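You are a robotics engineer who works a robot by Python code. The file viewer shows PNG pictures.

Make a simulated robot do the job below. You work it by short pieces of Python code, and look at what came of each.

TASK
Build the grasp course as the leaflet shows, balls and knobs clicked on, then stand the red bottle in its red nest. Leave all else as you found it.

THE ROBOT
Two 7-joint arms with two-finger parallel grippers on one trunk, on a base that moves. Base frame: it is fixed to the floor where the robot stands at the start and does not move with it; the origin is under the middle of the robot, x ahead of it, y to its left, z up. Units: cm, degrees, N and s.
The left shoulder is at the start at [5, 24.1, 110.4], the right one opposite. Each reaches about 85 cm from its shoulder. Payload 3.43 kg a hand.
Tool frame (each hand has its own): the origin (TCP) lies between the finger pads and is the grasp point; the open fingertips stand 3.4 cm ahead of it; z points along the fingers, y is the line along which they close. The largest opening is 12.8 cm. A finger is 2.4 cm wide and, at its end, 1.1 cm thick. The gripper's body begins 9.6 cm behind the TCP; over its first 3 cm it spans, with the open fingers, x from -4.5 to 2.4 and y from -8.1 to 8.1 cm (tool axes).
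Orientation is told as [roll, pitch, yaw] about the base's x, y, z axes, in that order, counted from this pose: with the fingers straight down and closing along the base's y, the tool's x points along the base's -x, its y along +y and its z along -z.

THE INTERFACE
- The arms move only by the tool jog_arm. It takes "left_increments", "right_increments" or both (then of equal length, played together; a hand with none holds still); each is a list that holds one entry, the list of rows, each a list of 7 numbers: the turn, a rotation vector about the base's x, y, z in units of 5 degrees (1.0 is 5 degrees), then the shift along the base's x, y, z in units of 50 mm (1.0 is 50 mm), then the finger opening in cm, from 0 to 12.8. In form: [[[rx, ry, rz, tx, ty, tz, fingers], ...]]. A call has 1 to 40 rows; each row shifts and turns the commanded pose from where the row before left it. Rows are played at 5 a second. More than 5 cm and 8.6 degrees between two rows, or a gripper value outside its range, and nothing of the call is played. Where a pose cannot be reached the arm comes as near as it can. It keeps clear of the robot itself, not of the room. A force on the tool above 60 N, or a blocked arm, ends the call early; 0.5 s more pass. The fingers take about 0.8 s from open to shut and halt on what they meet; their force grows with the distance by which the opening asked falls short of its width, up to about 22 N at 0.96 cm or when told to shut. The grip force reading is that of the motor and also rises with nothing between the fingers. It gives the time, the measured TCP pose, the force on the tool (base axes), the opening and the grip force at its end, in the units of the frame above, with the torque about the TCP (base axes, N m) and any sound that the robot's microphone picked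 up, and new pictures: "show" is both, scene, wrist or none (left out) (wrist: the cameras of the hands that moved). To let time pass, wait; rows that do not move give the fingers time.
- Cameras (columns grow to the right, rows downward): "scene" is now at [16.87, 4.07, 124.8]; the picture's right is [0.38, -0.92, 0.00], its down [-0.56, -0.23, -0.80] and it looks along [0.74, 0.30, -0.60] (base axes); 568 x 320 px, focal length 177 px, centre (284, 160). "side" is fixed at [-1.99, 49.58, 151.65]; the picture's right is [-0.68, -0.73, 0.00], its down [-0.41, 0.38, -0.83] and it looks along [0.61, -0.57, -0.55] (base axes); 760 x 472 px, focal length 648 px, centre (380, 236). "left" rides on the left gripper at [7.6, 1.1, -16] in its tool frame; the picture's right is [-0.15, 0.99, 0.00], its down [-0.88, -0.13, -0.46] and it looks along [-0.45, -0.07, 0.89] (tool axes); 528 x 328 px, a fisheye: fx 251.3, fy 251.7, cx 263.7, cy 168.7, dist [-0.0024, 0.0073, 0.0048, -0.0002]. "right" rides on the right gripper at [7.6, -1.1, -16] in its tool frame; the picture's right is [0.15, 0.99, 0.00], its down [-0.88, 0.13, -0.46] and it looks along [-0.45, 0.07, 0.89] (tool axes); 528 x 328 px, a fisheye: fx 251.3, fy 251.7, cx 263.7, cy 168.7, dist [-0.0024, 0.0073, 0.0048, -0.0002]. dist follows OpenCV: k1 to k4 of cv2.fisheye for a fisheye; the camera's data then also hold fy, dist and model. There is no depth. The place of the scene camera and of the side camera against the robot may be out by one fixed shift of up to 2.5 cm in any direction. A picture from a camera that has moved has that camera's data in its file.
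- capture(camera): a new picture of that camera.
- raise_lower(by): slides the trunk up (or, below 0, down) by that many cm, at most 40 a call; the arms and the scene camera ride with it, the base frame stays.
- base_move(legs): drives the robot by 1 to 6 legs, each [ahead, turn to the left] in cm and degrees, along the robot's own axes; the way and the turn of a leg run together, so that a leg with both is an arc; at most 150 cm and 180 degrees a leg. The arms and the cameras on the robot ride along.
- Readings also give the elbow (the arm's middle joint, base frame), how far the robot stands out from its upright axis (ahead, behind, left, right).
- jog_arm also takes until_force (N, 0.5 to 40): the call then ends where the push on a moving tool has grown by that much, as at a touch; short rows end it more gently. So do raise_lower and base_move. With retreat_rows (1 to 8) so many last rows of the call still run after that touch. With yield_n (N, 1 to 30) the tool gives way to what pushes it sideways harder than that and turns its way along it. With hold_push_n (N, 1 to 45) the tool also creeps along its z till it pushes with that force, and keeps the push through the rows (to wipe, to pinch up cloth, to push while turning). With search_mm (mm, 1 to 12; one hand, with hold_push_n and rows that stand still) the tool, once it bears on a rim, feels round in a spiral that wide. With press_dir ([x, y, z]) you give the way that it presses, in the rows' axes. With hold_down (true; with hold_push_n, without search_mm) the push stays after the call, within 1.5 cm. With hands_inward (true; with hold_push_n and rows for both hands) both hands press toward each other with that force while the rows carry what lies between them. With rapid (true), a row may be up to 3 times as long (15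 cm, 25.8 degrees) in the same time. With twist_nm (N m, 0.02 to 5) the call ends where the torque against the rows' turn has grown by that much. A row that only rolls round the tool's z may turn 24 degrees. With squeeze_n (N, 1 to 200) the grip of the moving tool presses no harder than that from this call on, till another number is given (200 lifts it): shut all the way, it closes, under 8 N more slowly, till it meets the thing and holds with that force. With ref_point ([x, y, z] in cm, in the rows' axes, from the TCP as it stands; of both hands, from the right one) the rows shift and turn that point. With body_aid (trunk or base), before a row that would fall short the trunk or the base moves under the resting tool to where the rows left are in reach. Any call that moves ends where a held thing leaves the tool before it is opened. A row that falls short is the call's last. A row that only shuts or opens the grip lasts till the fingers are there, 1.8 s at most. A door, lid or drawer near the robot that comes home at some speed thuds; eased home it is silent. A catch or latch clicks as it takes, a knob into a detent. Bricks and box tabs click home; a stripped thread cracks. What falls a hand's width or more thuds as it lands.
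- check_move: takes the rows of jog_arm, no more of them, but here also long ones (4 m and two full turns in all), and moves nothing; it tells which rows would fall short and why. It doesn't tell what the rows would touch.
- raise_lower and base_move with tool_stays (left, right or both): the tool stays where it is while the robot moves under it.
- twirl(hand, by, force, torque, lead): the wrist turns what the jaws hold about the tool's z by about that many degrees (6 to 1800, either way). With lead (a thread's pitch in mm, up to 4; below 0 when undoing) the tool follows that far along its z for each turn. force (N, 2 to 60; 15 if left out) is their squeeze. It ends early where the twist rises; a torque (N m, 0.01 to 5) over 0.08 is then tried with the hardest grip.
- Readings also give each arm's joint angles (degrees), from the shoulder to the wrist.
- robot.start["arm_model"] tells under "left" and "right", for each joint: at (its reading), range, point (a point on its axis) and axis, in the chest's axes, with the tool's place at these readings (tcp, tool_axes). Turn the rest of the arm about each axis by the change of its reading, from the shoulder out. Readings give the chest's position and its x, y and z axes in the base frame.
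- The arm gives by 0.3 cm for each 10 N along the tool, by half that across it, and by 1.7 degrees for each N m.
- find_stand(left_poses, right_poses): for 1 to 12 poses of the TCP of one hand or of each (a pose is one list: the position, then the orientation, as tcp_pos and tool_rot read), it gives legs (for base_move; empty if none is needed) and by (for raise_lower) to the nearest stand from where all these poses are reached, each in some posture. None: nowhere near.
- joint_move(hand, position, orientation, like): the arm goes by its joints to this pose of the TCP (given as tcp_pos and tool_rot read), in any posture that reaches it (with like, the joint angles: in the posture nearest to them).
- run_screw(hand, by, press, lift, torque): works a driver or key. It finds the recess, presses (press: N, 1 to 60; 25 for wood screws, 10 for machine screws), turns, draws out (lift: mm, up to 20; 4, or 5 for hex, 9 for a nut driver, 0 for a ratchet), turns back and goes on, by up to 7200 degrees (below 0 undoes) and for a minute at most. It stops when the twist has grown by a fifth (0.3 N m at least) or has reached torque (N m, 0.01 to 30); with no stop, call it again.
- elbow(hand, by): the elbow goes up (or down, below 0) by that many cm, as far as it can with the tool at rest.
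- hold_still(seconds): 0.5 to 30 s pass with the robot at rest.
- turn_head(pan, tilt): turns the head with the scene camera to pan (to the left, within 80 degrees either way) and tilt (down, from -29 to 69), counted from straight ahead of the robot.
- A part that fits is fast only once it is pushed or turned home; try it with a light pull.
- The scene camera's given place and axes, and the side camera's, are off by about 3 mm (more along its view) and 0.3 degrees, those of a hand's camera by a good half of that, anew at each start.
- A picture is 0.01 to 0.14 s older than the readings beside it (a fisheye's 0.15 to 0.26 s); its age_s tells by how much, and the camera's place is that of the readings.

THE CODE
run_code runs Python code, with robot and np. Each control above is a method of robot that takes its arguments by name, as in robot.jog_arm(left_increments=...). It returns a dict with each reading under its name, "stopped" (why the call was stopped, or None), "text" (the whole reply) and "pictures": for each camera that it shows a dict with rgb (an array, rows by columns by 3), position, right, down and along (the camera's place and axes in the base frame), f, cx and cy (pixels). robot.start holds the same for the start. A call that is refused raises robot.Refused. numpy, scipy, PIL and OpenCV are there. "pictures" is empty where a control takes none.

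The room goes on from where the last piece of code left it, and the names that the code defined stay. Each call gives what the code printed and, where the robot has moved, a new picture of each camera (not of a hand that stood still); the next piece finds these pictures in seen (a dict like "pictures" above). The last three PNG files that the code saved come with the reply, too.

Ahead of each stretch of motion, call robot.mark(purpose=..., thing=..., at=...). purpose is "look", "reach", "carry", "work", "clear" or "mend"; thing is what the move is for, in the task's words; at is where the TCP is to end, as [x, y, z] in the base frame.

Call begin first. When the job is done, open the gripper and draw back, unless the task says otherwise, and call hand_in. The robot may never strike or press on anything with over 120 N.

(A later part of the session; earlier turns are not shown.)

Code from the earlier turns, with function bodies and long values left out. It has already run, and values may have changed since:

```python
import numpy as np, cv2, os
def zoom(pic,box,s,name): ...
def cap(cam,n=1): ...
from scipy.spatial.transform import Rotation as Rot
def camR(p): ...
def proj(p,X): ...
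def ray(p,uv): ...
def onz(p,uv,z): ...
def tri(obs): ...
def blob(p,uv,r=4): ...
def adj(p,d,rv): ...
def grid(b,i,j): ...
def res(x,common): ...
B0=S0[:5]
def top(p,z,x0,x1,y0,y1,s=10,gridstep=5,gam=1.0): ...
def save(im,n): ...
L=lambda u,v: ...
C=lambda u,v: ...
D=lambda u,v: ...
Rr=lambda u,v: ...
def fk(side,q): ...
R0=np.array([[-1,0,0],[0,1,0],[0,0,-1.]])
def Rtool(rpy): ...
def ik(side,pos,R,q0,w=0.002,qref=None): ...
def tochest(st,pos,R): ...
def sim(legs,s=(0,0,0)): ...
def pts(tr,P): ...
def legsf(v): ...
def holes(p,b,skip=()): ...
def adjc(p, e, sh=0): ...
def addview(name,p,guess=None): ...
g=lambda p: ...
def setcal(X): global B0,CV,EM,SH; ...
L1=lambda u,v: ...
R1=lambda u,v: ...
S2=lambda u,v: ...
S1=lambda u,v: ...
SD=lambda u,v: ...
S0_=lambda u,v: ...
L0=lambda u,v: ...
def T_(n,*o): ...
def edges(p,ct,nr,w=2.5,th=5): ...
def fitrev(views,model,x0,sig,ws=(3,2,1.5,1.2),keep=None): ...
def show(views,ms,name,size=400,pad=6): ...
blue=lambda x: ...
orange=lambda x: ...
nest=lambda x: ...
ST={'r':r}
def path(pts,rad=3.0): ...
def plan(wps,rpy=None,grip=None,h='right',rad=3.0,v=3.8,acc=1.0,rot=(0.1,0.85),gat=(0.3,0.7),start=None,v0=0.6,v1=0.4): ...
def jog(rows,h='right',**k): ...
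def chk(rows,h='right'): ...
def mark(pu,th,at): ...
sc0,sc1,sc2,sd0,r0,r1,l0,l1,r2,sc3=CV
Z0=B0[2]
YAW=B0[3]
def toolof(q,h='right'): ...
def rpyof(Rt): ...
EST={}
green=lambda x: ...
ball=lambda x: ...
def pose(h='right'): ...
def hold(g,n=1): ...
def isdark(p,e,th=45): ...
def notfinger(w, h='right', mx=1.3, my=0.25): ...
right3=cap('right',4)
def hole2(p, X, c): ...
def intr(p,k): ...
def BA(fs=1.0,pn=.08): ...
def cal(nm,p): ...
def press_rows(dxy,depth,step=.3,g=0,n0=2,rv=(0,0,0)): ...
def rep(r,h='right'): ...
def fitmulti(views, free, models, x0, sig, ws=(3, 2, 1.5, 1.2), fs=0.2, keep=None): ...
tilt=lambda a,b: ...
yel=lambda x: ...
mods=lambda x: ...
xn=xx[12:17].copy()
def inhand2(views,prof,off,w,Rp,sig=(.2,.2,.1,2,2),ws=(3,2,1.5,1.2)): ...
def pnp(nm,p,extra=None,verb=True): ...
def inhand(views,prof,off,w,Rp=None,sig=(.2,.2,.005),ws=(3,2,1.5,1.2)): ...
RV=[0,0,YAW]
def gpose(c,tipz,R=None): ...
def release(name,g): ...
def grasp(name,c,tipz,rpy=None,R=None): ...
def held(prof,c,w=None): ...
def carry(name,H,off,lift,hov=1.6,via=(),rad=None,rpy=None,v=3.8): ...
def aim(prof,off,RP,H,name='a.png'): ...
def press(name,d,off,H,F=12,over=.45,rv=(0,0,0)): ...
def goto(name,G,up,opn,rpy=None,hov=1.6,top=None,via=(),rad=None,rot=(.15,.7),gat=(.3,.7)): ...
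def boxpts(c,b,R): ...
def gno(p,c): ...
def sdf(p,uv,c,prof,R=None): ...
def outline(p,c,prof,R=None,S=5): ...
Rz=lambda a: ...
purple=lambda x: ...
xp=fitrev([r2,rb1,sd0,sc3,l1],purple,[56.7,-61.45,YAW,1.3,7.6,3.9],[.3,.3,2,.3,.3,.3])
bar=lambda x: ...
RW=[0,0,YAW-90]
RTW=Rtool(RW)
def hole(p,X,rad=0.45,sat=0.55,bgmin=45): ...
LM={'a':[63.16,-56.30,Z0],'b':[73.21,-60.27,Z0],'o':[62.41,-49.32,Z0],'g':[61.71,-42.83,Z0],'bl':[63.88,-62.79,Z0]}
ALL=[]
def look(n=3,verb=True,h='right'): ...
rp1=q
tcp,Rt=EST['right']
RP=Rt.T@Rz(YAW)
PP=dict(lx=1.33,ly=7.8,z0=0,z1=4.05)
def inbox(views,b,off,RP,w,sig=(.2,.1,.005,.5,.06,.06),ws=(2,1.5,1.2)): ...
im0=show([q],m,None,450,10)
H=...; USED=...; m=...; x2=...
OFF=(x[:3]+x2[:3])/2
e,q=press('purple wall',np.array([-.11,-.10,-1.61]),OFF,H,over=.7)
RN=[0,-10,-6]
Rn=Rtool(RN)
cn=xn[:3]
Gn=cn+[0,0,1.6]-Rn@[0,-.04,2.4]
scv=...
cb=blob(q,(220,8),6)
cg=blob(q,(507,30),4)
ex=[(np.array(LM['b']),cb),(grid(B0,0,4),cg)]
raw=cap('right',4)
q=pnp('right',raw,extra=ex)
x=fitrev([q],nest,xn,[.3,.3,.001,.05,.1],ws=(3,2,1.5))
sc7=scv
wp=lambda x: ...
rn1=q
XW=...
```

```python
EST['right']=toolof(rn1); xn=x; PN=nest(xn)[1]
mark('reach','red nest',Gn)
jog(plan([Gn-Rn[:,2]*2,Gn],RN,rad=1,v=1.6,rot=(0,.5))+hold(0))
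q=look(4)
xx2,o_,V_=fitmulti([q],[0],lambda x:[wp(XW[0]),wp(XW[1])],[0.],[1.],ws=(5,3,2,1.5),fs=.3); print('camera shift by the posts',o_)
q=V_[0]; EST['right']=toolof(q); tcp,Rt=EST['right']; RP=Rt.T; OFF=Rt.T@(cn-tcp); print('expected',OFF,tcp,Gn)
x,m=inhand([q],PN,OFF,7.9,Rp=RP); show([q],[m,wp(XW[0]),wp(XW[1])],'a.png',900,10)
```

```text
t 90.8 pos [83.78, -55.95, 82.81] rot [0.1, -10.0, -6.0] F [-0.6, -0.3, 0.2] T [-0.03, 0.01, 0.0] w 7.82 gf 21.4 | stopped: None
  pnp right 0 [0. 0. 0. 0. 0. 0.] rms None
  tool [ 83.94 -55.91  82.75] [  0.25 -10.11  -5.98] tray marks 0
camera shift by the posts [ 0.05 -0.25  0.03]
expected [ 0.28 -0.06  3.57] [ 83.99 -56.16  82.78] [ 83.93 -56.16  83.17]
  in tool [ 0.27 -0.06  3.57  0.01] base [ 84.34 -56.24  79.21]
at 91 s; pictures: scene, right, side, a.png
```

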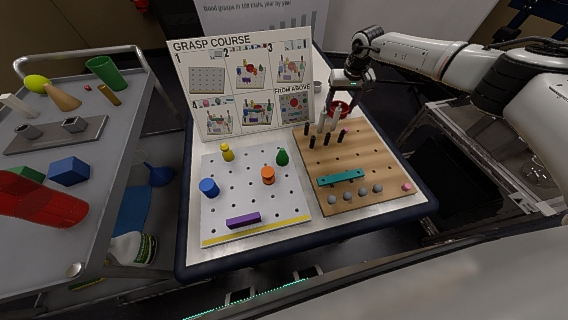

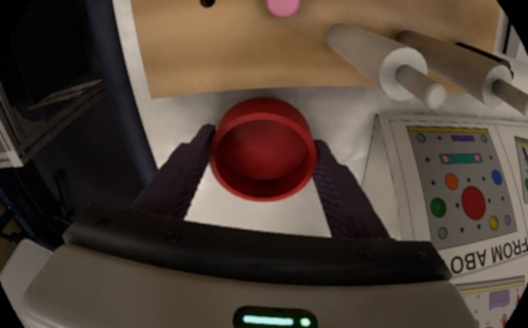

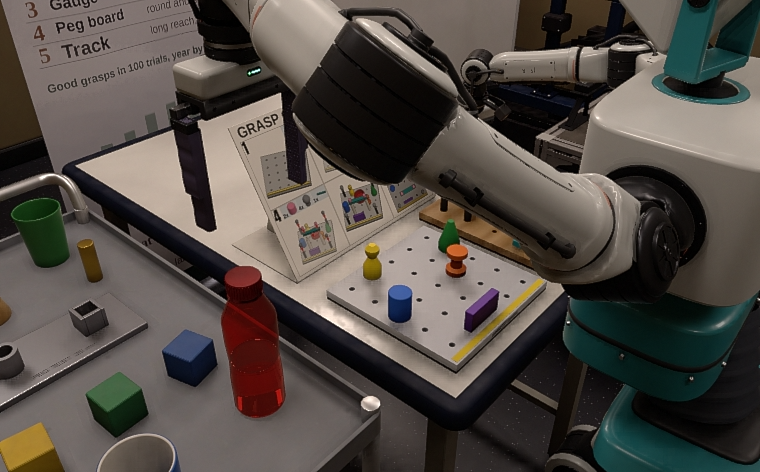

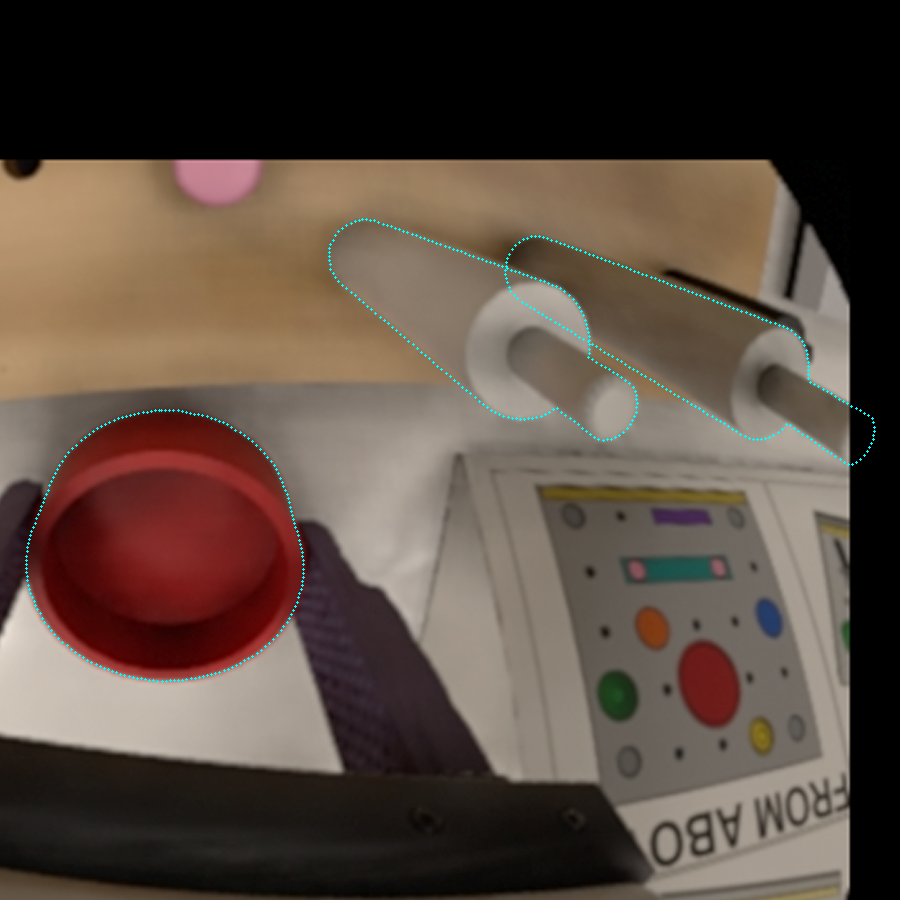

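```python
print([p.get('age_s') for p in (rn1,q,right3)])
_plan=plan
def plan(*a,settle=1,**k):
    rows=_plan(*a,**k); return rows+hold(rows[-1][6],settle)
OFF=x; H=grid(B0,1,2); p0,Ra=pose(); RN2=rpyof(Rz(YAW+6)@Ra); tgt=H+[0,0,1.6]-Rtool(RN2)@OFF
mark('carry','red nest',tgt)
rows=plan([p0+[0,0,15.5],[70,-40,p0[2]+16],tgt+[0,0,12],tgt],RN2,rad=[3.5,10,4.5]); jog(rows); USED.add((1,2))
OFF,m,d=aim(PN,OFF,RP,H); print(ALL[-1]['age_s'])
```

```text
[0.182, 0.187, 0.21]
t 95.6 pos [62.19, -20.86, 85.26] rot [0.2, -9.7, 5.8] F [-0.2, 0.1, -0.9] T [0.01, 0.02, -0.02] w 7.82 gf 21.9 | stopped: None
  pnp right 7 [-0.17 -0.    0.11 -0.01 -0.01 -0.09] rms 0.04
  tool [ 62.22 -20.85  85.39] [ 0.23 -9.82  5.73] tray marks 2
  in tool [ 0.26 -0.06  3.57  0.01] base [ 62.57 -20.86  81.82]
  to go [ 0.18 -0.16 -1.75] axis [0.29 0.05]
0.181
at 96 s; pictures: scene, right, side, a.png
```

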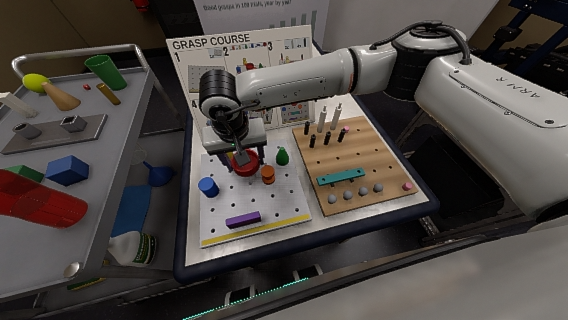

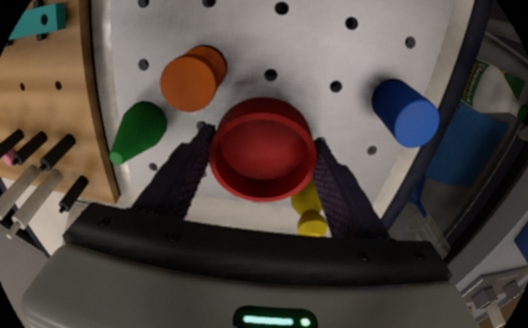

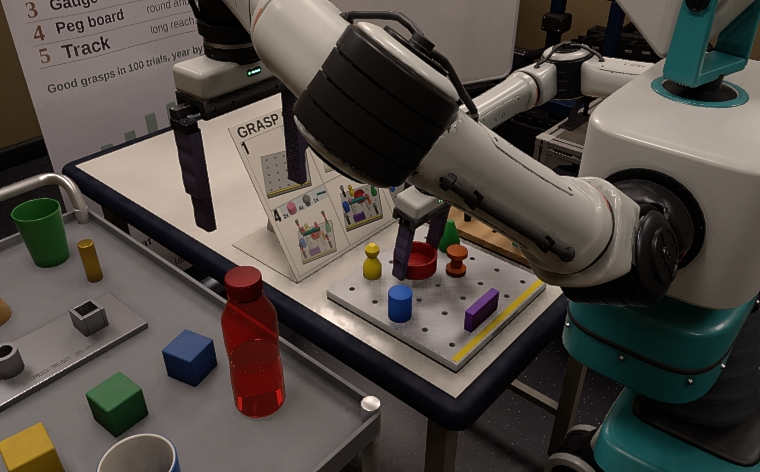

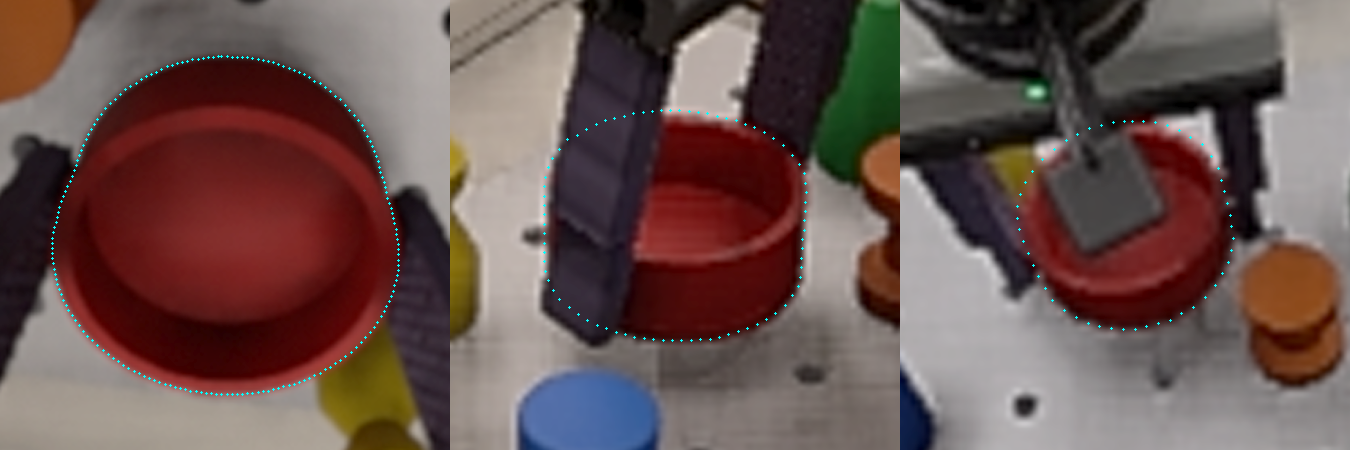

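```python
print(ST['r']['chest position'],ST['r']['chest axes'],ST['r']['left_tcp_pos'],ST['r']['right_joint angles'])
e,q=press('red nest',d,OFF,H,F=10,over=.6)
if abs(e[2])<.2:
    release('red nest',9.2)
    XW=[np.r_[w[:2],1.0,9.02,.39,11.1] for w in XW]; PW=wp(XW[0])[1]
    G=gpose(XW[0],3.0); p0=pose()[0]
    goto('white post',G,12,3.3,top=Z0+13.5+3.4,hov=1.6,rad=[4.5,2.2],gat=(.3,.6))
    q=look(); x=fitrev([q],wp,XW[0],[.3,.3]+[.001]*4,keep=notfinger(3.3),ws=(2,1.5,1.2)); print(x[:2],XW[0][:2])
    sdv=pnp('side',cap('side',3)); scv=pnp('scene',cap('scene',3))
    save(np.hstack([show([q],wp(x),None,440,14),show([sdv,scv],(H,PN),None,440,10)]),'a.png')
```

```text
[17.57, -26.44, 115.66] [[0.9913, 0.1319, -0.0001], [-0.1319, 0.9913, 0.0], [0.0001, 0.0, 1.0]] [55.65, 14.48, 115.52] [83.8, 13.9, -96.0, 96.1, -106.6, 82.2, -94.1]
t 97.9 pos [62.37, -21.0, 83.47] rot [0.1, -9.9, 6.0] F [-0.4, 0.7, -0.1] T [0.03, 0.01, -0.01] w 7.82 gf 22.1 | stopped: stopped in row 8 (right hand): the force on the tool changed by as much as was asked; the commanded pose now lies on the row's line, as far along as the tool got
  pnp right 7 [-0.11  0.02 -0.02 -0.02 -0.05 -0.18] rms 0.04
  tool [ 62.48 -20.97  83.57] [  0.2  -10.08   5.99] tray marks 2
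  seat error [ 0.09  0.05 -0.07]
t 98.6 pos [62.37, -21.01, 83.47] rot [0.1, -9.9, 6.0] F [-0.5, 0.2, -0.3] T [0.01, 0.03, 0.02] w 9.23 gf 0.1 | stopped: None
t 102.4 pos [74.62, -46.52, 88.04] rot [0.1, 0.1, 6.4] F [0.1, 0.7, 1.7] T [0.0, 0.03, 0.0] w 3.29 gf 0.0 | stopped: None
  pnp right 6 [ 0.01  0.01  0.03 -0.11  0.04  0.  ] rms 0.06
  tool [ 74.75 -46.51  88.13] [-0.07 -0.1   6.37] tray marks 2
[ 74.73 -46.44] [ 74.73 -46.45]
  pnp side 9 [ 0.    0.01  0.   -0.    0.   -0.01] rms 0.05
  pnp scene 12 [-0.01 -0.04  0.06 -0.02 -0.01 -0.01] rms 0.06
at 102 s; pictures: scene, right, side, a.png
```

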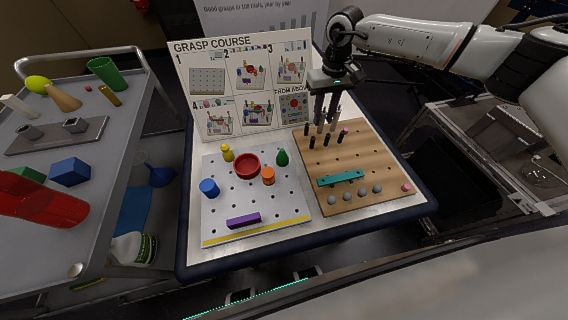

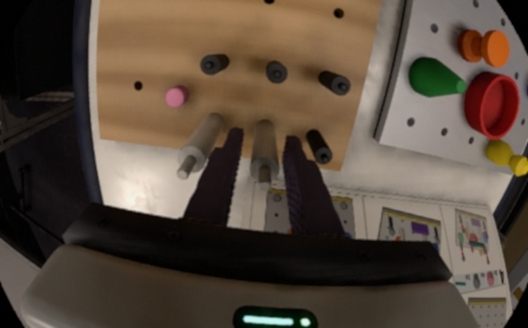

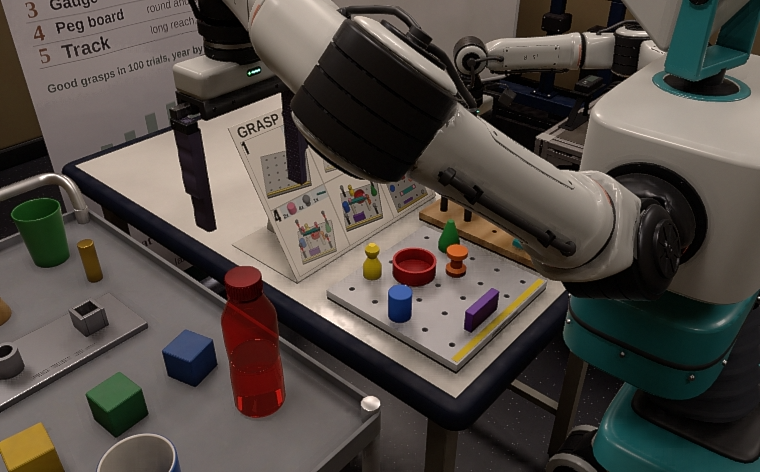

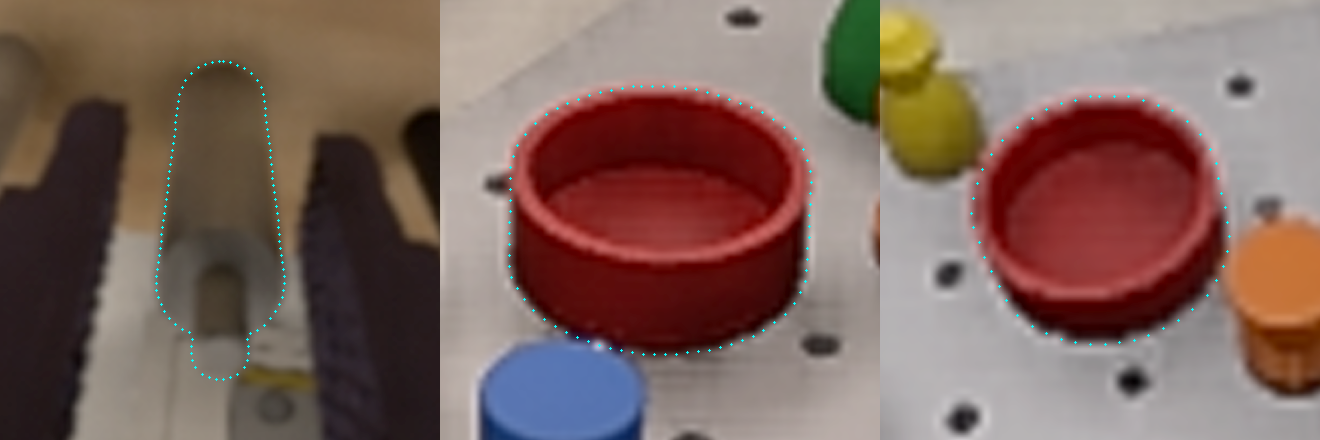

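```python
rw1=q; sc8=scv
kp=lambda x:(np.array([x[0],x[1],Z0]),[(0,x[2]),(x[3],x[2]),(x[3],x[4]),(x[5],x[4])])
XK=[fitrev([rw1,rp1,sc8,sc2,l1][:4],kp,[*c,.75,4.9,.3,5.7],[.2,.2,.1,.3,.05,.3],ws=(2,1.5,1.2,1)) for c in [(68.0,-41.95),(68.5,-46.9),(69.07,-51.88),(74.15,-41.45)]]; print(np.array(XK))
pk=lambda x:(np.array([x[0],x[1],Z0]),[(0,x[2]),(x[3],x[2])])
XP=[fitrev([rp1,sc8,sd0,r1],pk,[49.74,-64.9,1.0,1.8],[.2,.2,.1,.3],ws=(2,1.5,1.2)),fitrev([rp1,rw1,sc8,rn1],pk,[73.1,-55.3,1.0,1.8],[.2,.2,.1,.3],ws=(2,1.5,1.2))]; print(np.array(XP))
save(np.vstack([np.hstack([show([rw1],kp(k),None,330) for k in XK]),np.hstack([show([rp1,sc2],kp(XK[2]),None,330),show([rp1],pk(XP[0]),None,330),show([rw1],pk(XP[1]),None,330)])]),'b.png')
grasp('white post',x,3.0)
OFF,RP,q=held(PW,x)
if 1.6<ST['r']['right_gripper_width']<2.3:
    H=grid(B0,3,1); carry('white post',H,OFF,9,rad=[4,4.5]); USED.add((3,1))
    OFF,m,d=aim(PW,OFF,RP,H)
    sdv=pnp('side',cap('side',3),verb=False); x2,m2=inhand2([ALL[-1],sdv],PW,OFF,2.0,RP,sig=(.2,.2,.01,1,1),ws=(1.5,1.2))
```

```text
[[ 68.19 -42.12   0.76   5.03   0.3    5.53]
 [ 68.74 -47.11   0.76   5.04   0.26   5.78]
 [ 69.3  -52.09   0.75   5.04   0.29   5.76]
 [ 74.2  -41.44   0.75   4.96   0.29   5.63]]
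[[ 49.82 -65.17   0.92   1.74]
 [ 73.29 -55.51   0.94   1.61]]
t 103.8 pos [74.68, -46.35, 86.48] rot [0.1, 0.2, 6.5] F [0.4, 0.4, 0.2] T [0.02, 0.02, 0.0] w 1.94 gf 22.1 | stopped: None
  pnp right 6 [-0.07 -0.09 -0.01 -0.06  0.03 -0.17] rms 0.05
  tool [ 74.71 -46.45  86.43] [-0.03 -0.    6.4 ] tray marks 2
  in tool [-0.01 -0.06  6.35 -0.01] base [ 74.73 -46.51  80.07]
t 107.7 pos [51.26, -16.65, 88.01] rot [-0.1, 0.4, 5.9] F [-0.5, 0.3, -0.5] T [0.02, -0.03, 0.04] w 1.94 gf 21.8 | stopped: None
  pnp right 7 [ 0.01 -0.09  0.39 -0.01  0.02 -0.19] rms 0.05
  tool [ 51.34 -16.62  88.39] [0.01 0.32 5.8 ] tray marks 0
  in tool [-0.02 -0.06  6.35 -0.02] base [ 51.33 -16.68  82.04]
  to go [ 0.08 -0.14 -1.97] axis [ 0.32 -0.  ]
in tool [-0.06 -0.09  6.6  -0.37  0.47] base [ 51.37 -16.71  81.79] axis [0.79 0.36]
at 108 s; pictures: scene, right, side, b.png, a.png
```

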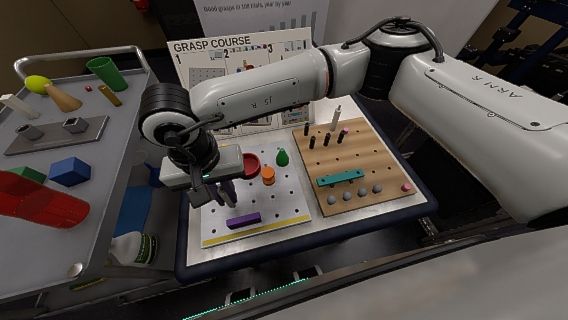

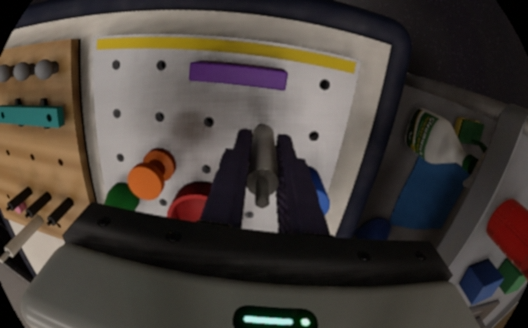

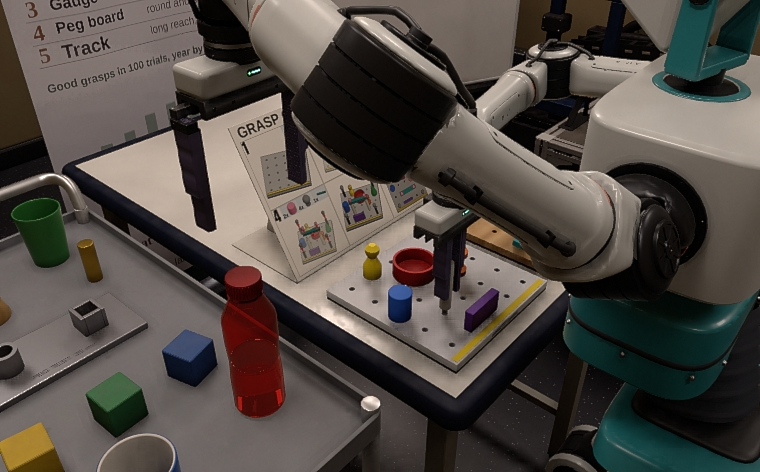

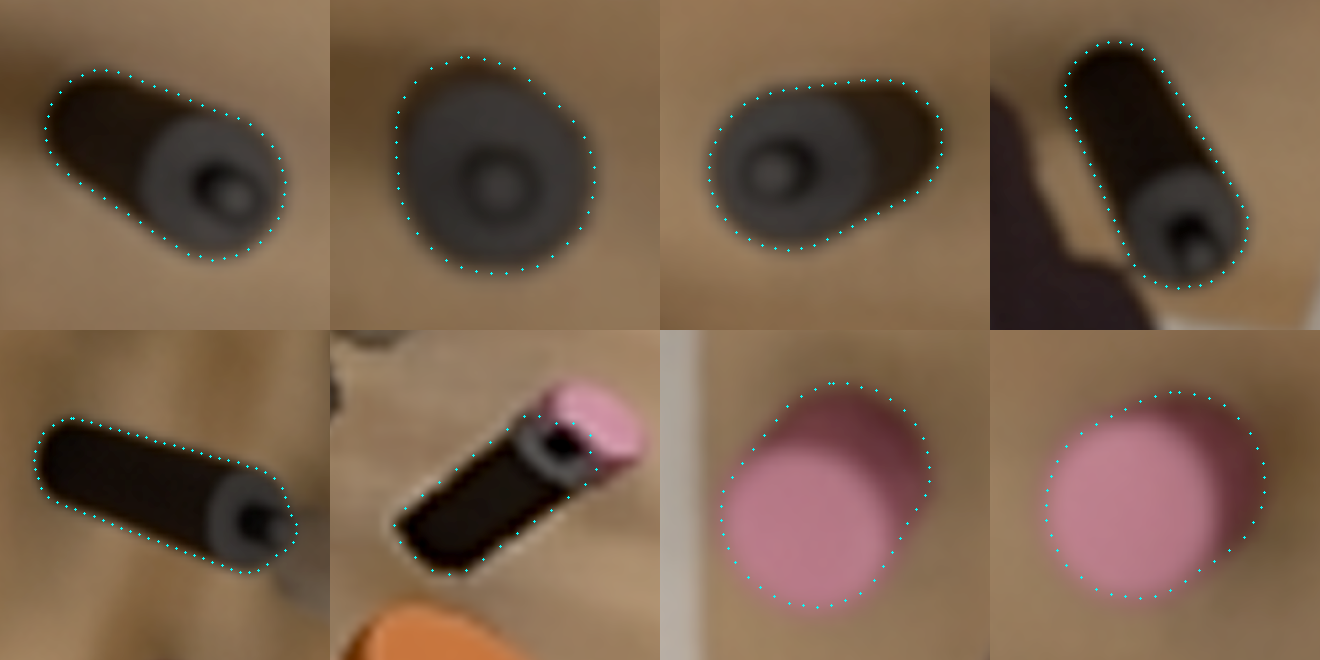

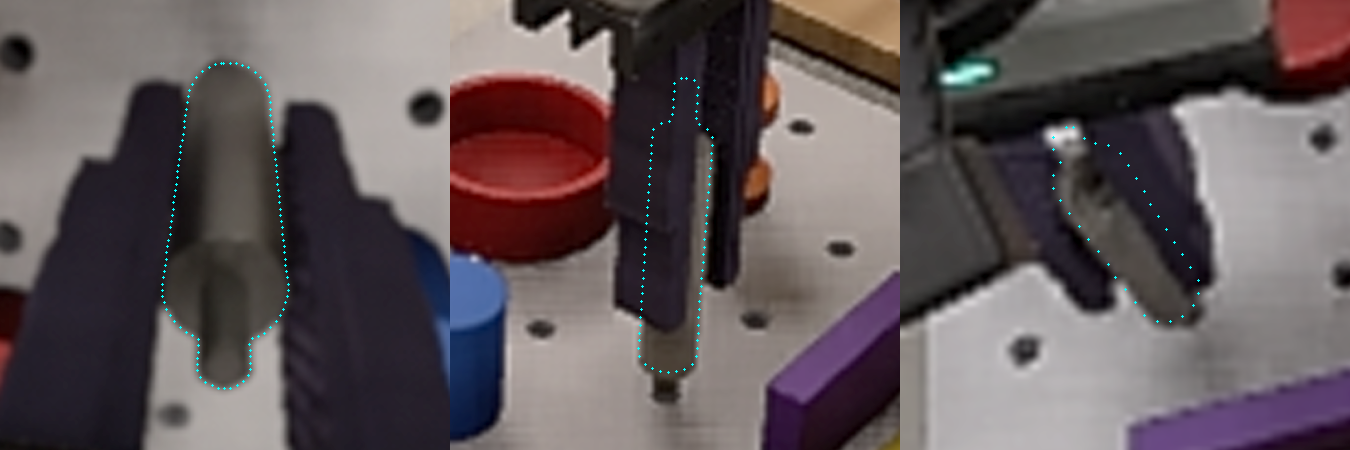

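```python
def plan(*a,settle=2,**k):
    rows=_plan(*a,**k); return rows+hold(rows[-1][6],settle)
def grasp(name,c,tipz,rpy=None,R=None):
    G=gpose(c,tipz,R); mark('reach',name,G); p0=pose()[0]
    jog(plan([np.r_[G[:2],G[2]+.5*(p0[2]-G[2])],G],RV if rpy is None else rpy,rad=.5,v=1.2,rot=(0,.6),settle=0)+hold(0))
e,q=press('white post',np.array([.07,-.13,-1.62]),OFF,H,over=.7,rv=(0,-.3,0))
if abs(e[2])<.2:
    release('white post',3.2)
    G=gpose(XW[1],3.0)
    goto('second white post',G,10.5,3.4,top=Z0+13.5+3.4,hov=1.6,rad=[2.2,2.2])
    q=look(); x=fitrev([q],wp,XW[1],[.3,.3]+[.001]*4,keep=notfinger(3.4),ws=(2,1.5,1.2)); print(x[:2],XW[1][:2])
    sdv=pnp('side',cap('side',3)); scv=pnp('scene',cap('scene',3))
    save(np.hstack([show([q],wp(x),None,440,14),show([sdv,scv],(H,PW),None,440,10)]),'a.png')
```

```text
t 110.0 pos [51.42, -16.7, 86.36] rot [-0.2, -0.1, 5.9] F [-0.2, 0.0, 0.6] T [0.05, 0.06, -0.01] w 1.94 gf 22.0 | stopped: stopped in row 8 (right hand): the force on the tool changed by as much as was asked; the commanded pose now lies on the row's line, as far along as the tool got
  pnp right 8 [-0.14  0.02  0.02  0.01  0.05 -0.08] rms 0.09
  tool [ 51.4  -16.73  86.42] [-0.08 -0.14  5.85] tray marks 1
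  seat error [ 0.04  0.02 -0.01]
t 110.7 pos [51.43, -16.72, 86.36] rot [-0.2, -0.1, 5.9] F [0.5, 0.2, -0.5] T [0.01, 0.01, 0.0] w 3.23 gf 0.2 | stopped: None
t 115.2 pos [75.26, -51.27, 88.02] rot [-0.2, 0.2, 6.5] F [-0.7, -0.3, -0.6] T [0.02, 0.02, -0.01] w 3.43 gf 0.0 | stopped: None
  pnp right 6 [-0.11 -0.12 -0.02 -0.05  0.05 -0.13] rms 0.05
  tool [ 75.31 -51.52  88.07] [-0.25  0.09  6.55] tray marks 3
[ 75.27 -51.43] [ 75.27 -51.45]
  pnp side 7 [ 0.01 -0.01 -0.    0.01 -0.   -0.01] rms 0.09
  pnp scene 10 [-0.   -0.04  0.03 -0.01 -0.01 -0.01] rms 0.07
at 115 s; pictures: scene, right, side, a.png
```

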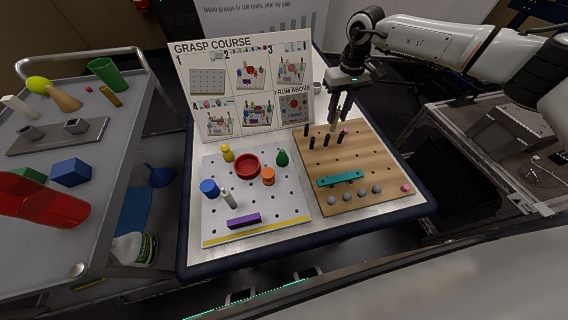

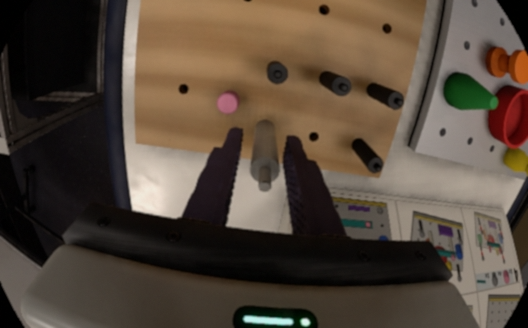

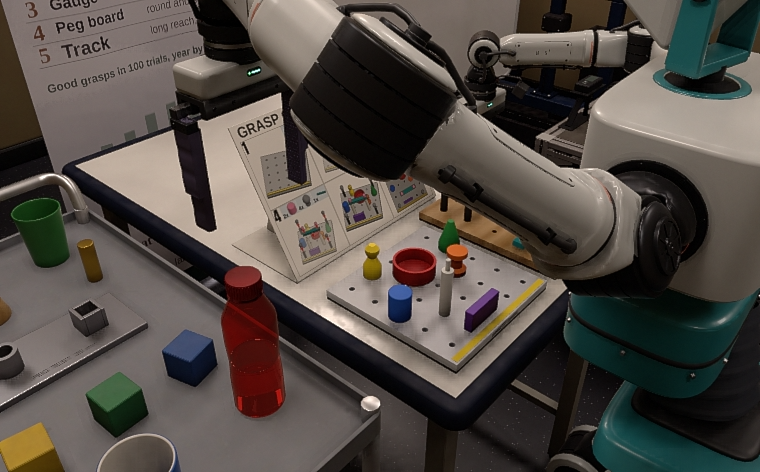

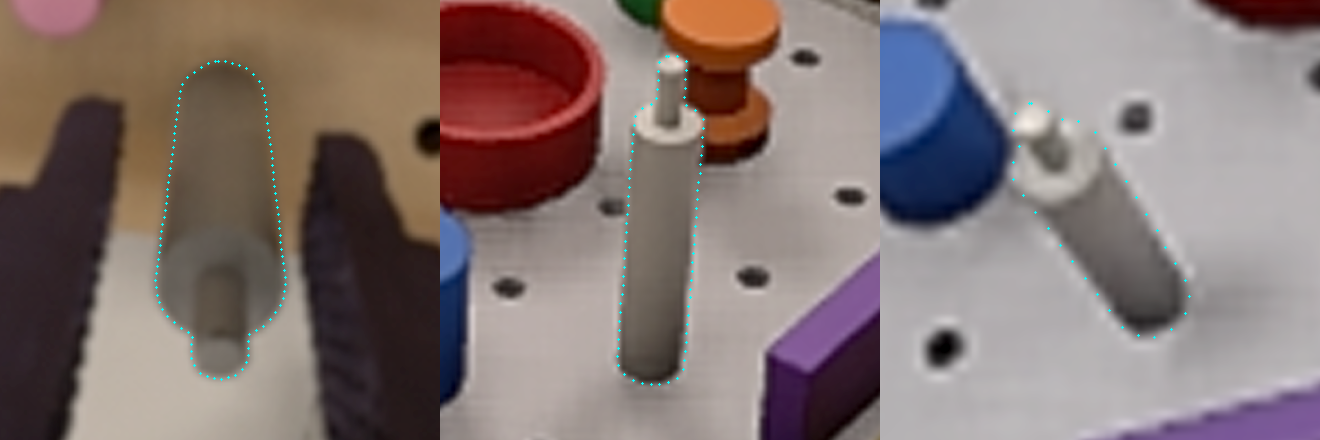

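```python
rw2=q; LM['w1']=[74.73,-46.45,Z0]
grasp('second white post',x,3.0)
OFF,RP,q=held(PW,x)
if 1.6<ST['r']['right_gripper_width']<2.3:
    H=grid(B0,3,3); carry('second white post',H,OFF,9,rad=[4,4]); USED.add((3,3))
    OFF,m,d=aim(PW,OFF,RP,H)
    sdv=pnp('side',cap('side',3),verb=False); x2,m2=inhand2([ALL[-1],sdv],PW,OFF,2.0,RP,sig=(.2,.2,.01,1,1),ws=(1.5,1.2))
```

```text
t 116.7 pos [75.2, -51.34, 86.45] rot [0.2, 0.0, 6.1] F [0.1, 0.2, 0.0] T [-0.01, 0.0, -0.03] w 1.89 gf 22.0 | stopped: None
  pnp right 7 [ 0.05 -0.1   0.12 -0.16  0.   -0.07] rms 0.06
  tool [ 75.32 -51.37  86.5 ] [ 0.17 -0.07  6.02] tray marks 3
  in tool [ 0.04 -0.08  6.42 -0.01] base [ 75.29 -51.44  80.07]
t 120.6 pos [52.45, -27.39, 88.08] rot [0.2, 0.0, 6.1] F [0.5, -0.3, 0.0] T [0.0, -0.01, -0.03] w 1.89 gf 21.7 | stopped: None
  pnp right 10 [-0.12 -0.04  0.03  0.01  0.02 -0.14] rms 0.06
  tool [ 52.52 -27.47  88.05] [ 0.3  -0.05  5.98] tray marks 2
  in tool [ 0.03 -0.08  6.42 -0.02] base [ 52.5  -27.52  81.62]
  to go [ 0.07 -0.06 -1.55] axis [ 0.03 -0.13]
in tool [ 0.01 -0.09  6.34  0.11 -0.6 ] base [ 52.52 -27.53  81.7 ] axis [-0.57 -0.24]
at 121 s; pictures: scene, right, side, a.png
```

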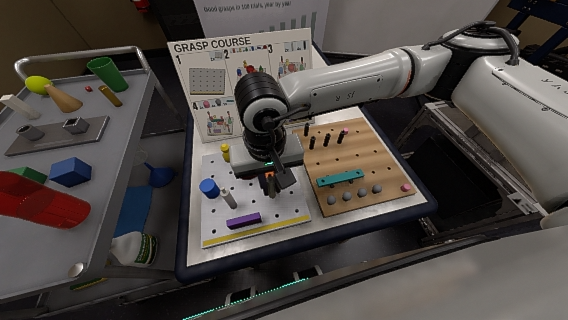

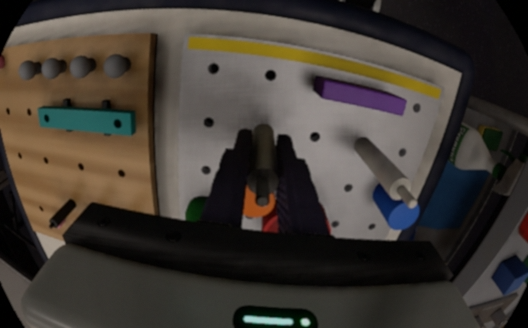

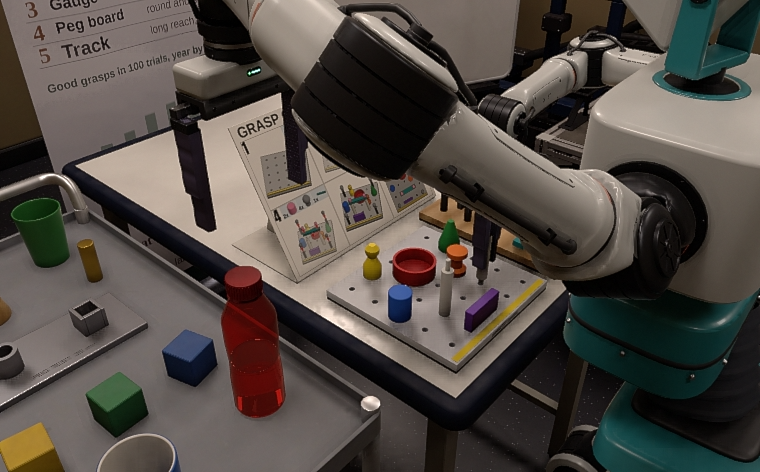

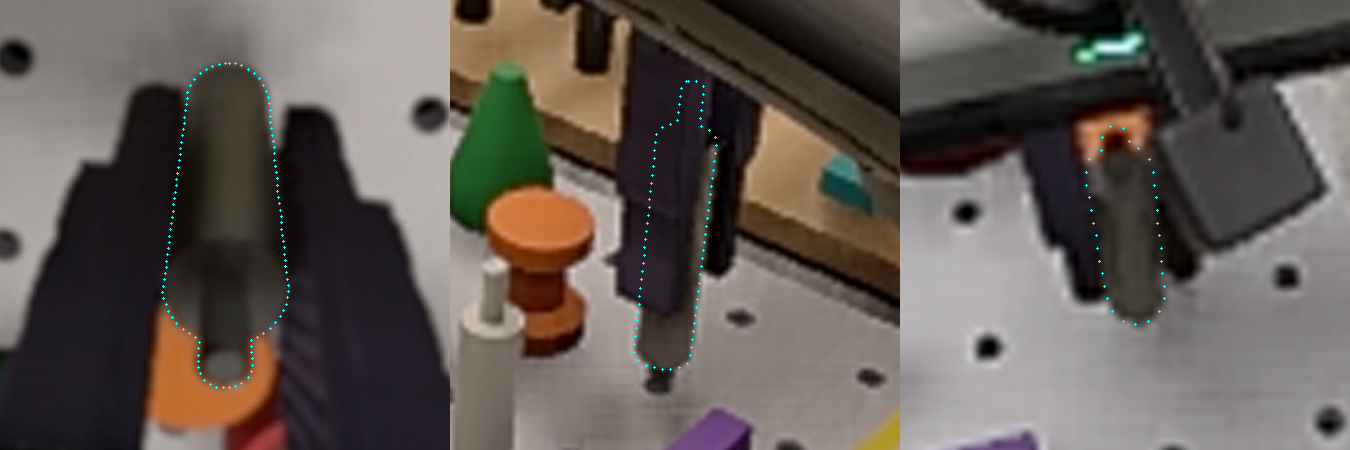

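```python
e,q=press('second white post',d,OFF,H,over=.7)
XK=[np.r_[k[:2],.75,5.02,.29,5.72] for k in XK]; PK=kp(XK[0])[1]
def tok(i,up,top,Hprev,Pprev,rad,via=()):
    global x,q
    goto('black post',gpose(XK[i],1.5),up,2.9,top=Z0+top+3.4,hov=1.5,rad=rad,via=via)
    q=look(); x=fitrev([q],kp,XK[i],[.3,.3]+[.001]*4,keep=notfinger(2.9),ws=(2,1.5,1.2)); print(x[:2],XK[i][:2])
    sdv=pnp('side',cap('side',3)); scv=pnp('scene',cap('scene',3))
    save(np.hstack([show([q],kp(x),None,440,14),show([sdv,scv],(Hprev,Pprev),None,440,10)]),'b.png')
if abs(e[2])<.2:
    release('second white post',3.2); LM['w2']=[75.27,-51.45,Z0]
    tok(3,10.5,10,H,PW,[2.2,3])
```

```text
t 123.0 pos [52.43, -27.4, 86.56] rot [0.2, 0.0, 6.1] F [-0.1, -0.3, 0.1] T [0.01, -0.04, 0.0] w 1.89 gf 22.0 | stopped: stopped in row 8 (right hand): the force on the tool changed by as much as was asked; the commanded pose now lies on the row's line, as far along as the tool got
  pnp right 10 [-0.13 -0.12 -0.15  0.07  0.05 -0.15] rms 0.07
  tool [ 52.6  -27.49  86.44] [ 0.24 -0.07  6.02] tray marks 2
  seat error [ 0.02  0.04 -0.06]
t 123.7 pos [52.43, -27.4, 86.56] rot [0.2, 0.0, 6.1] F [0.2, -0.3, -0.4] T [-0.02, 0.0, -0.03] w 3.2 gf 0.0 | stopped: None
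t 127.2 pos [74.16, -41.35, 86.52] rot [0.1, 0.3, 6.6] F [-0.6, -0.1, -0.8] T [0.02, 0.01, -0.01] w 2.89 gf 0.1 | stopped: None
  pnp right 8 [-0.14 -0.03 -0.05 -0.06  0.07 -0.08] rms 0.1
  tool [ 74.2  -41.41  86.5 ] [-0.01  0.21  6.62] tray marks 3
[ 74.18 -41.45] [ 74.2  -41.44]
  pnp side 6 [ 0.01  0.    0.01  0.    0.   -0.01] rms 0.08
  pnp scene 10 [-0.01 -0.04  0.04 -0.01 -0.01 -0.03] rms 0.06
at 127 s; pictures: scene, right, side, b.png
```

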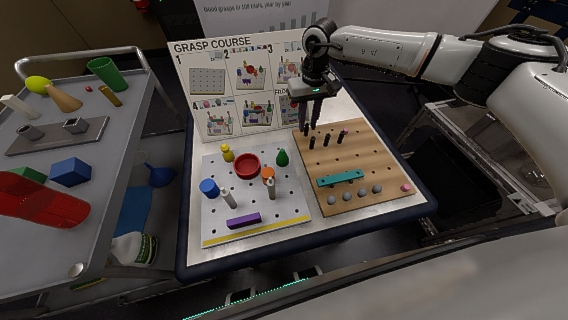

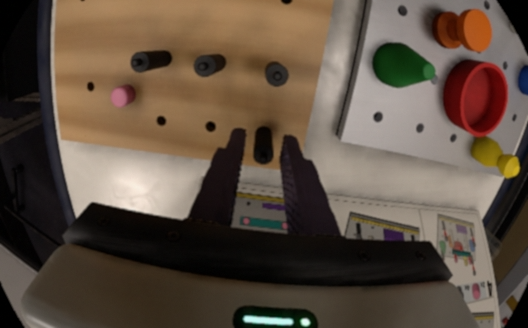

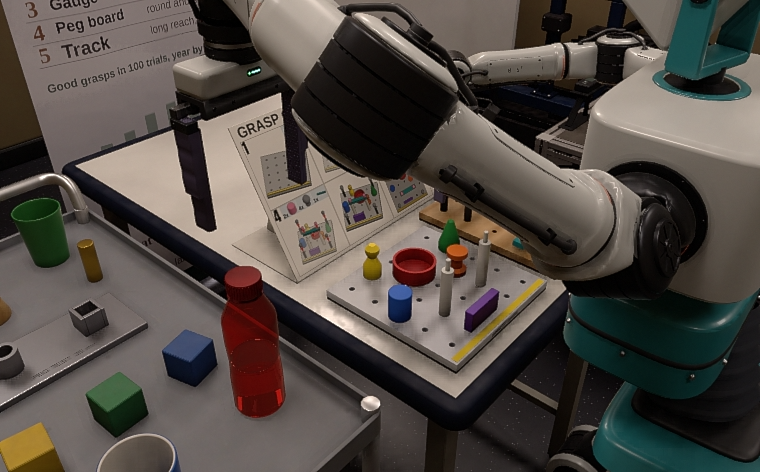

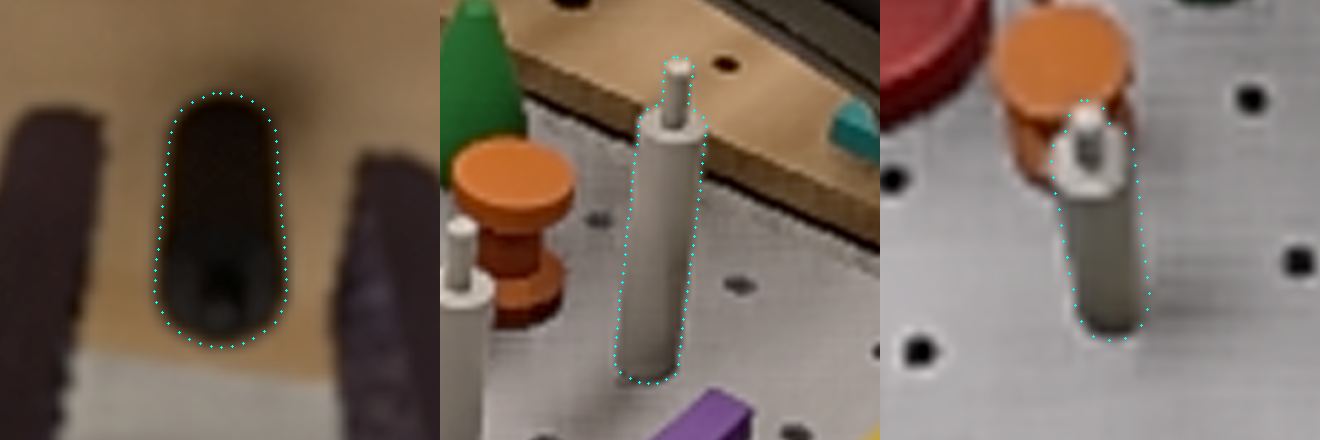

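```python
def takek(ij,lift,rad=None,via=()):
    global OFF,RP,q,H,m,d
    grasp('black post',x,1.5)
    OFF,RP,q=held(PK,x)
    if 1.1<ST['r']['right_gripper_width']<1.8:
        H=grid(B0,*ij); carry('black post',H,OFF,lift,rad=rad,via=via); USED.add(ij)
        OFF,m,d=aim(PK,OFF,RP,H)
takek((0,4),4.0)
```

```text
t 128.6 pos [74.23, -41.48, 84.91] rot [0.0, -0.2, 6.3] F [-0.8, -0.5, -0.4] T [-0.01, 0.02, -0.02] w 1.48 gf 22.3 | stopped: None
  pnp right 6 [-0.04 -0.03 -0.04 -0.06  0.01 -0.1 ] rms 0.1
  tool [ 74.21 -41.44  84.96] [-0.09 -0.25  6.12] tray marks 3
  in tool [ 0.06 -0.08  4.88  0.01] base [ 74.18 -41.54  80.08]
t 130.9 pos [69.22, -31.02, 86.73] rot [0.1, 0.2, 6.1] F [-0.2, 0.0, -0.9] T [0.0, 0.0, 0.02] w 1.48 gf 22.2 | stopped: None
  pnp right 11 [-0.12 -0.01  0.07 -0.14  0.05 -0.24] rms 0.08
  tool [ 69.27 -31.02  86.58] [0.01 0.2  6.01] tray marks 5
  in tool [ 0.11 -0.2   4.88  0.06] base [ 69.17 -31.23  81.69]
  to go [ 0.14  0.03 -1.62] axis [ 0.45 -0.05]
at 131 s; pictures: scene, right, side, a.png
```

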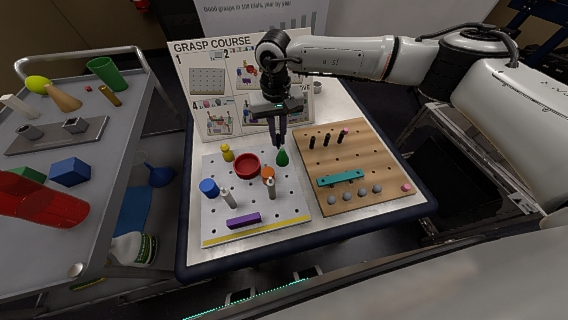

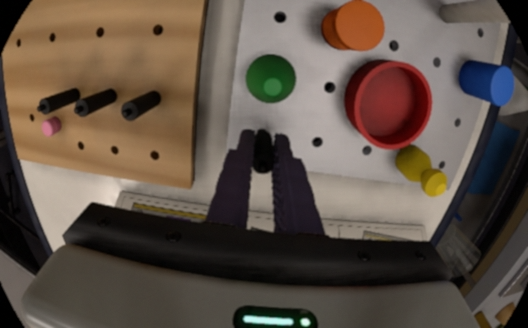

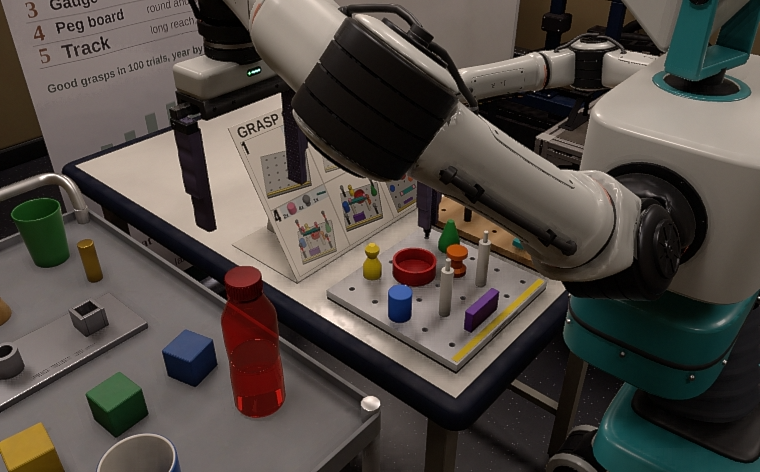

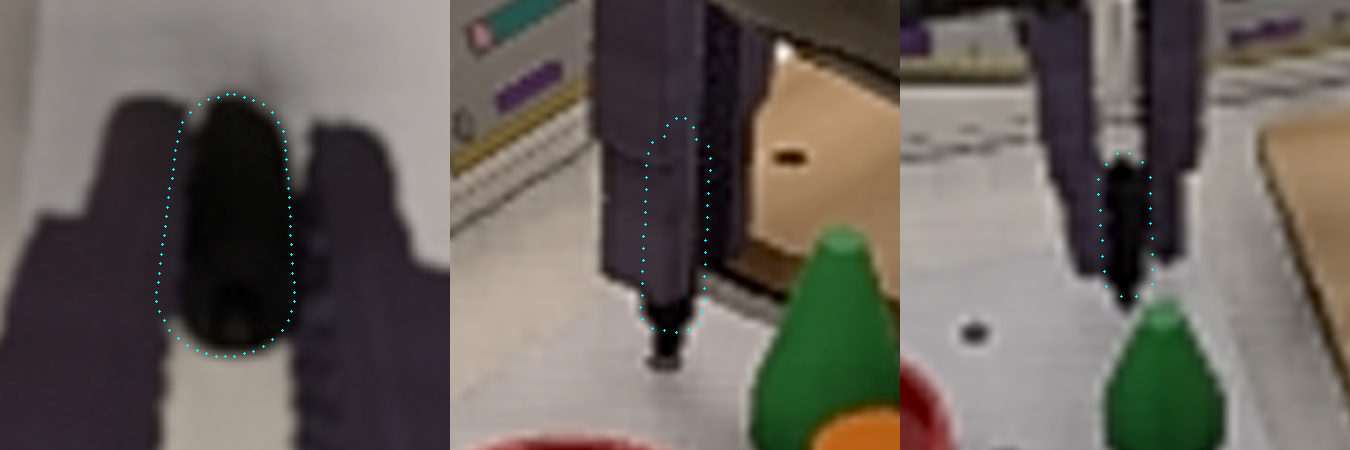

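```python
def inhand(views,prof,off,w,Rp=None,sig=(.15,.004,.004),ws=(3,2,1.5,1.2)):
    tcp,Rt=EST['right']; Rr_=Rt@R0.T if Rp is None else Rt@Rp; pr=np.array(prof,float)
    m=lambda x:(tcp+Rt@x[:3],np.c_[pr[:,0]+x[3]*np.linspace(-1,1,len(pr)).round(),pr[:,1]+x[3]],Rr_)
    x=fitrev(views,m,np.r_[off[0],-.06,off[2],0],np.r_[sig,.02],keep=notfinger(w),ws=ws); print('  in tool',x,'base',m(x)[0]); return x[:3],m(x)
OFF,m=inhand([ALL[-1]],PK,[.06,-.06,4.88],1.48,Rp=RP,ws=(2,1.5,1.2)); d=H-m[0]; print(d)
e,q=press('black post',d,OFF,H,over=.7)
if abs(e[2])<.2:
    release('black post',2.9); LM['k4']=[74.19,-41.45,Z0]
    tok(0,6.5,8,H,PK,[2,2])
```

```text
in tool [ 0.06 -0.06  4.88 -0.  ] base [ 69.2  -31.09  81.7 ]
[ 0.11 -0.11 -1.62]
t 133.3 pos [69.42, -31.09, 85.03] rot [0.0, 0.2, 6.1] F [-0.7, 0.1, 2.7] T [-0.02, -0.03, -0.02] w 1.48 gf 22.0 | stopped: stopped in row 8 (right hand): the force on the tool changed by as much as was asked; the commanded pose now lies on the row's line, as far along as the tool got
  pnp right 10 [ 0.04  0.07 -0.1  -0.04  0.08 -0.07] rms 0.07
  tool [ 69.41 -31.17  84.94] [-0.01  0.14  5.96] tray marks 5
  seat error [ 0.04 -0.04 -0.01]
t 134.1 pos [69.47, -31.05, 84.95] rot [0.0, 0.2, 6.1] F [0.3, -0.3, 0.7] T [-0.02, 0.02, -0.01] w 2.88 gf 0.1 | stopped: None
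t 136.6 pos [68.05, -41.98, 86.45] rot [0.0, 0.0, 6.7] F [-0.1, -1.4, 0.1] T [-0.04, 0.03, 0.01] w 2.88 gf 0.1 | stopped: None
  pnp right 12 [-0.07 -0.1  -0.08 -0.15 -0.02 -0.08] rms 0.11
  tool [ 68.12 -42.1   86.39] [-0.15 -0.14  6.51] tray marks 7
[ 68.18 -42.12] [ 68.19 -42.12]
  pnp side 5 [ 0.    0.01  0.01 -0.   -0.   -0.  ] rms 0.06
  pnp scene 9 [-0.01 -0.04  0.05 -0.02 -0.01 -0.02] rms 0.06
at 137 s; pictures: scene, right, side, b.png
```

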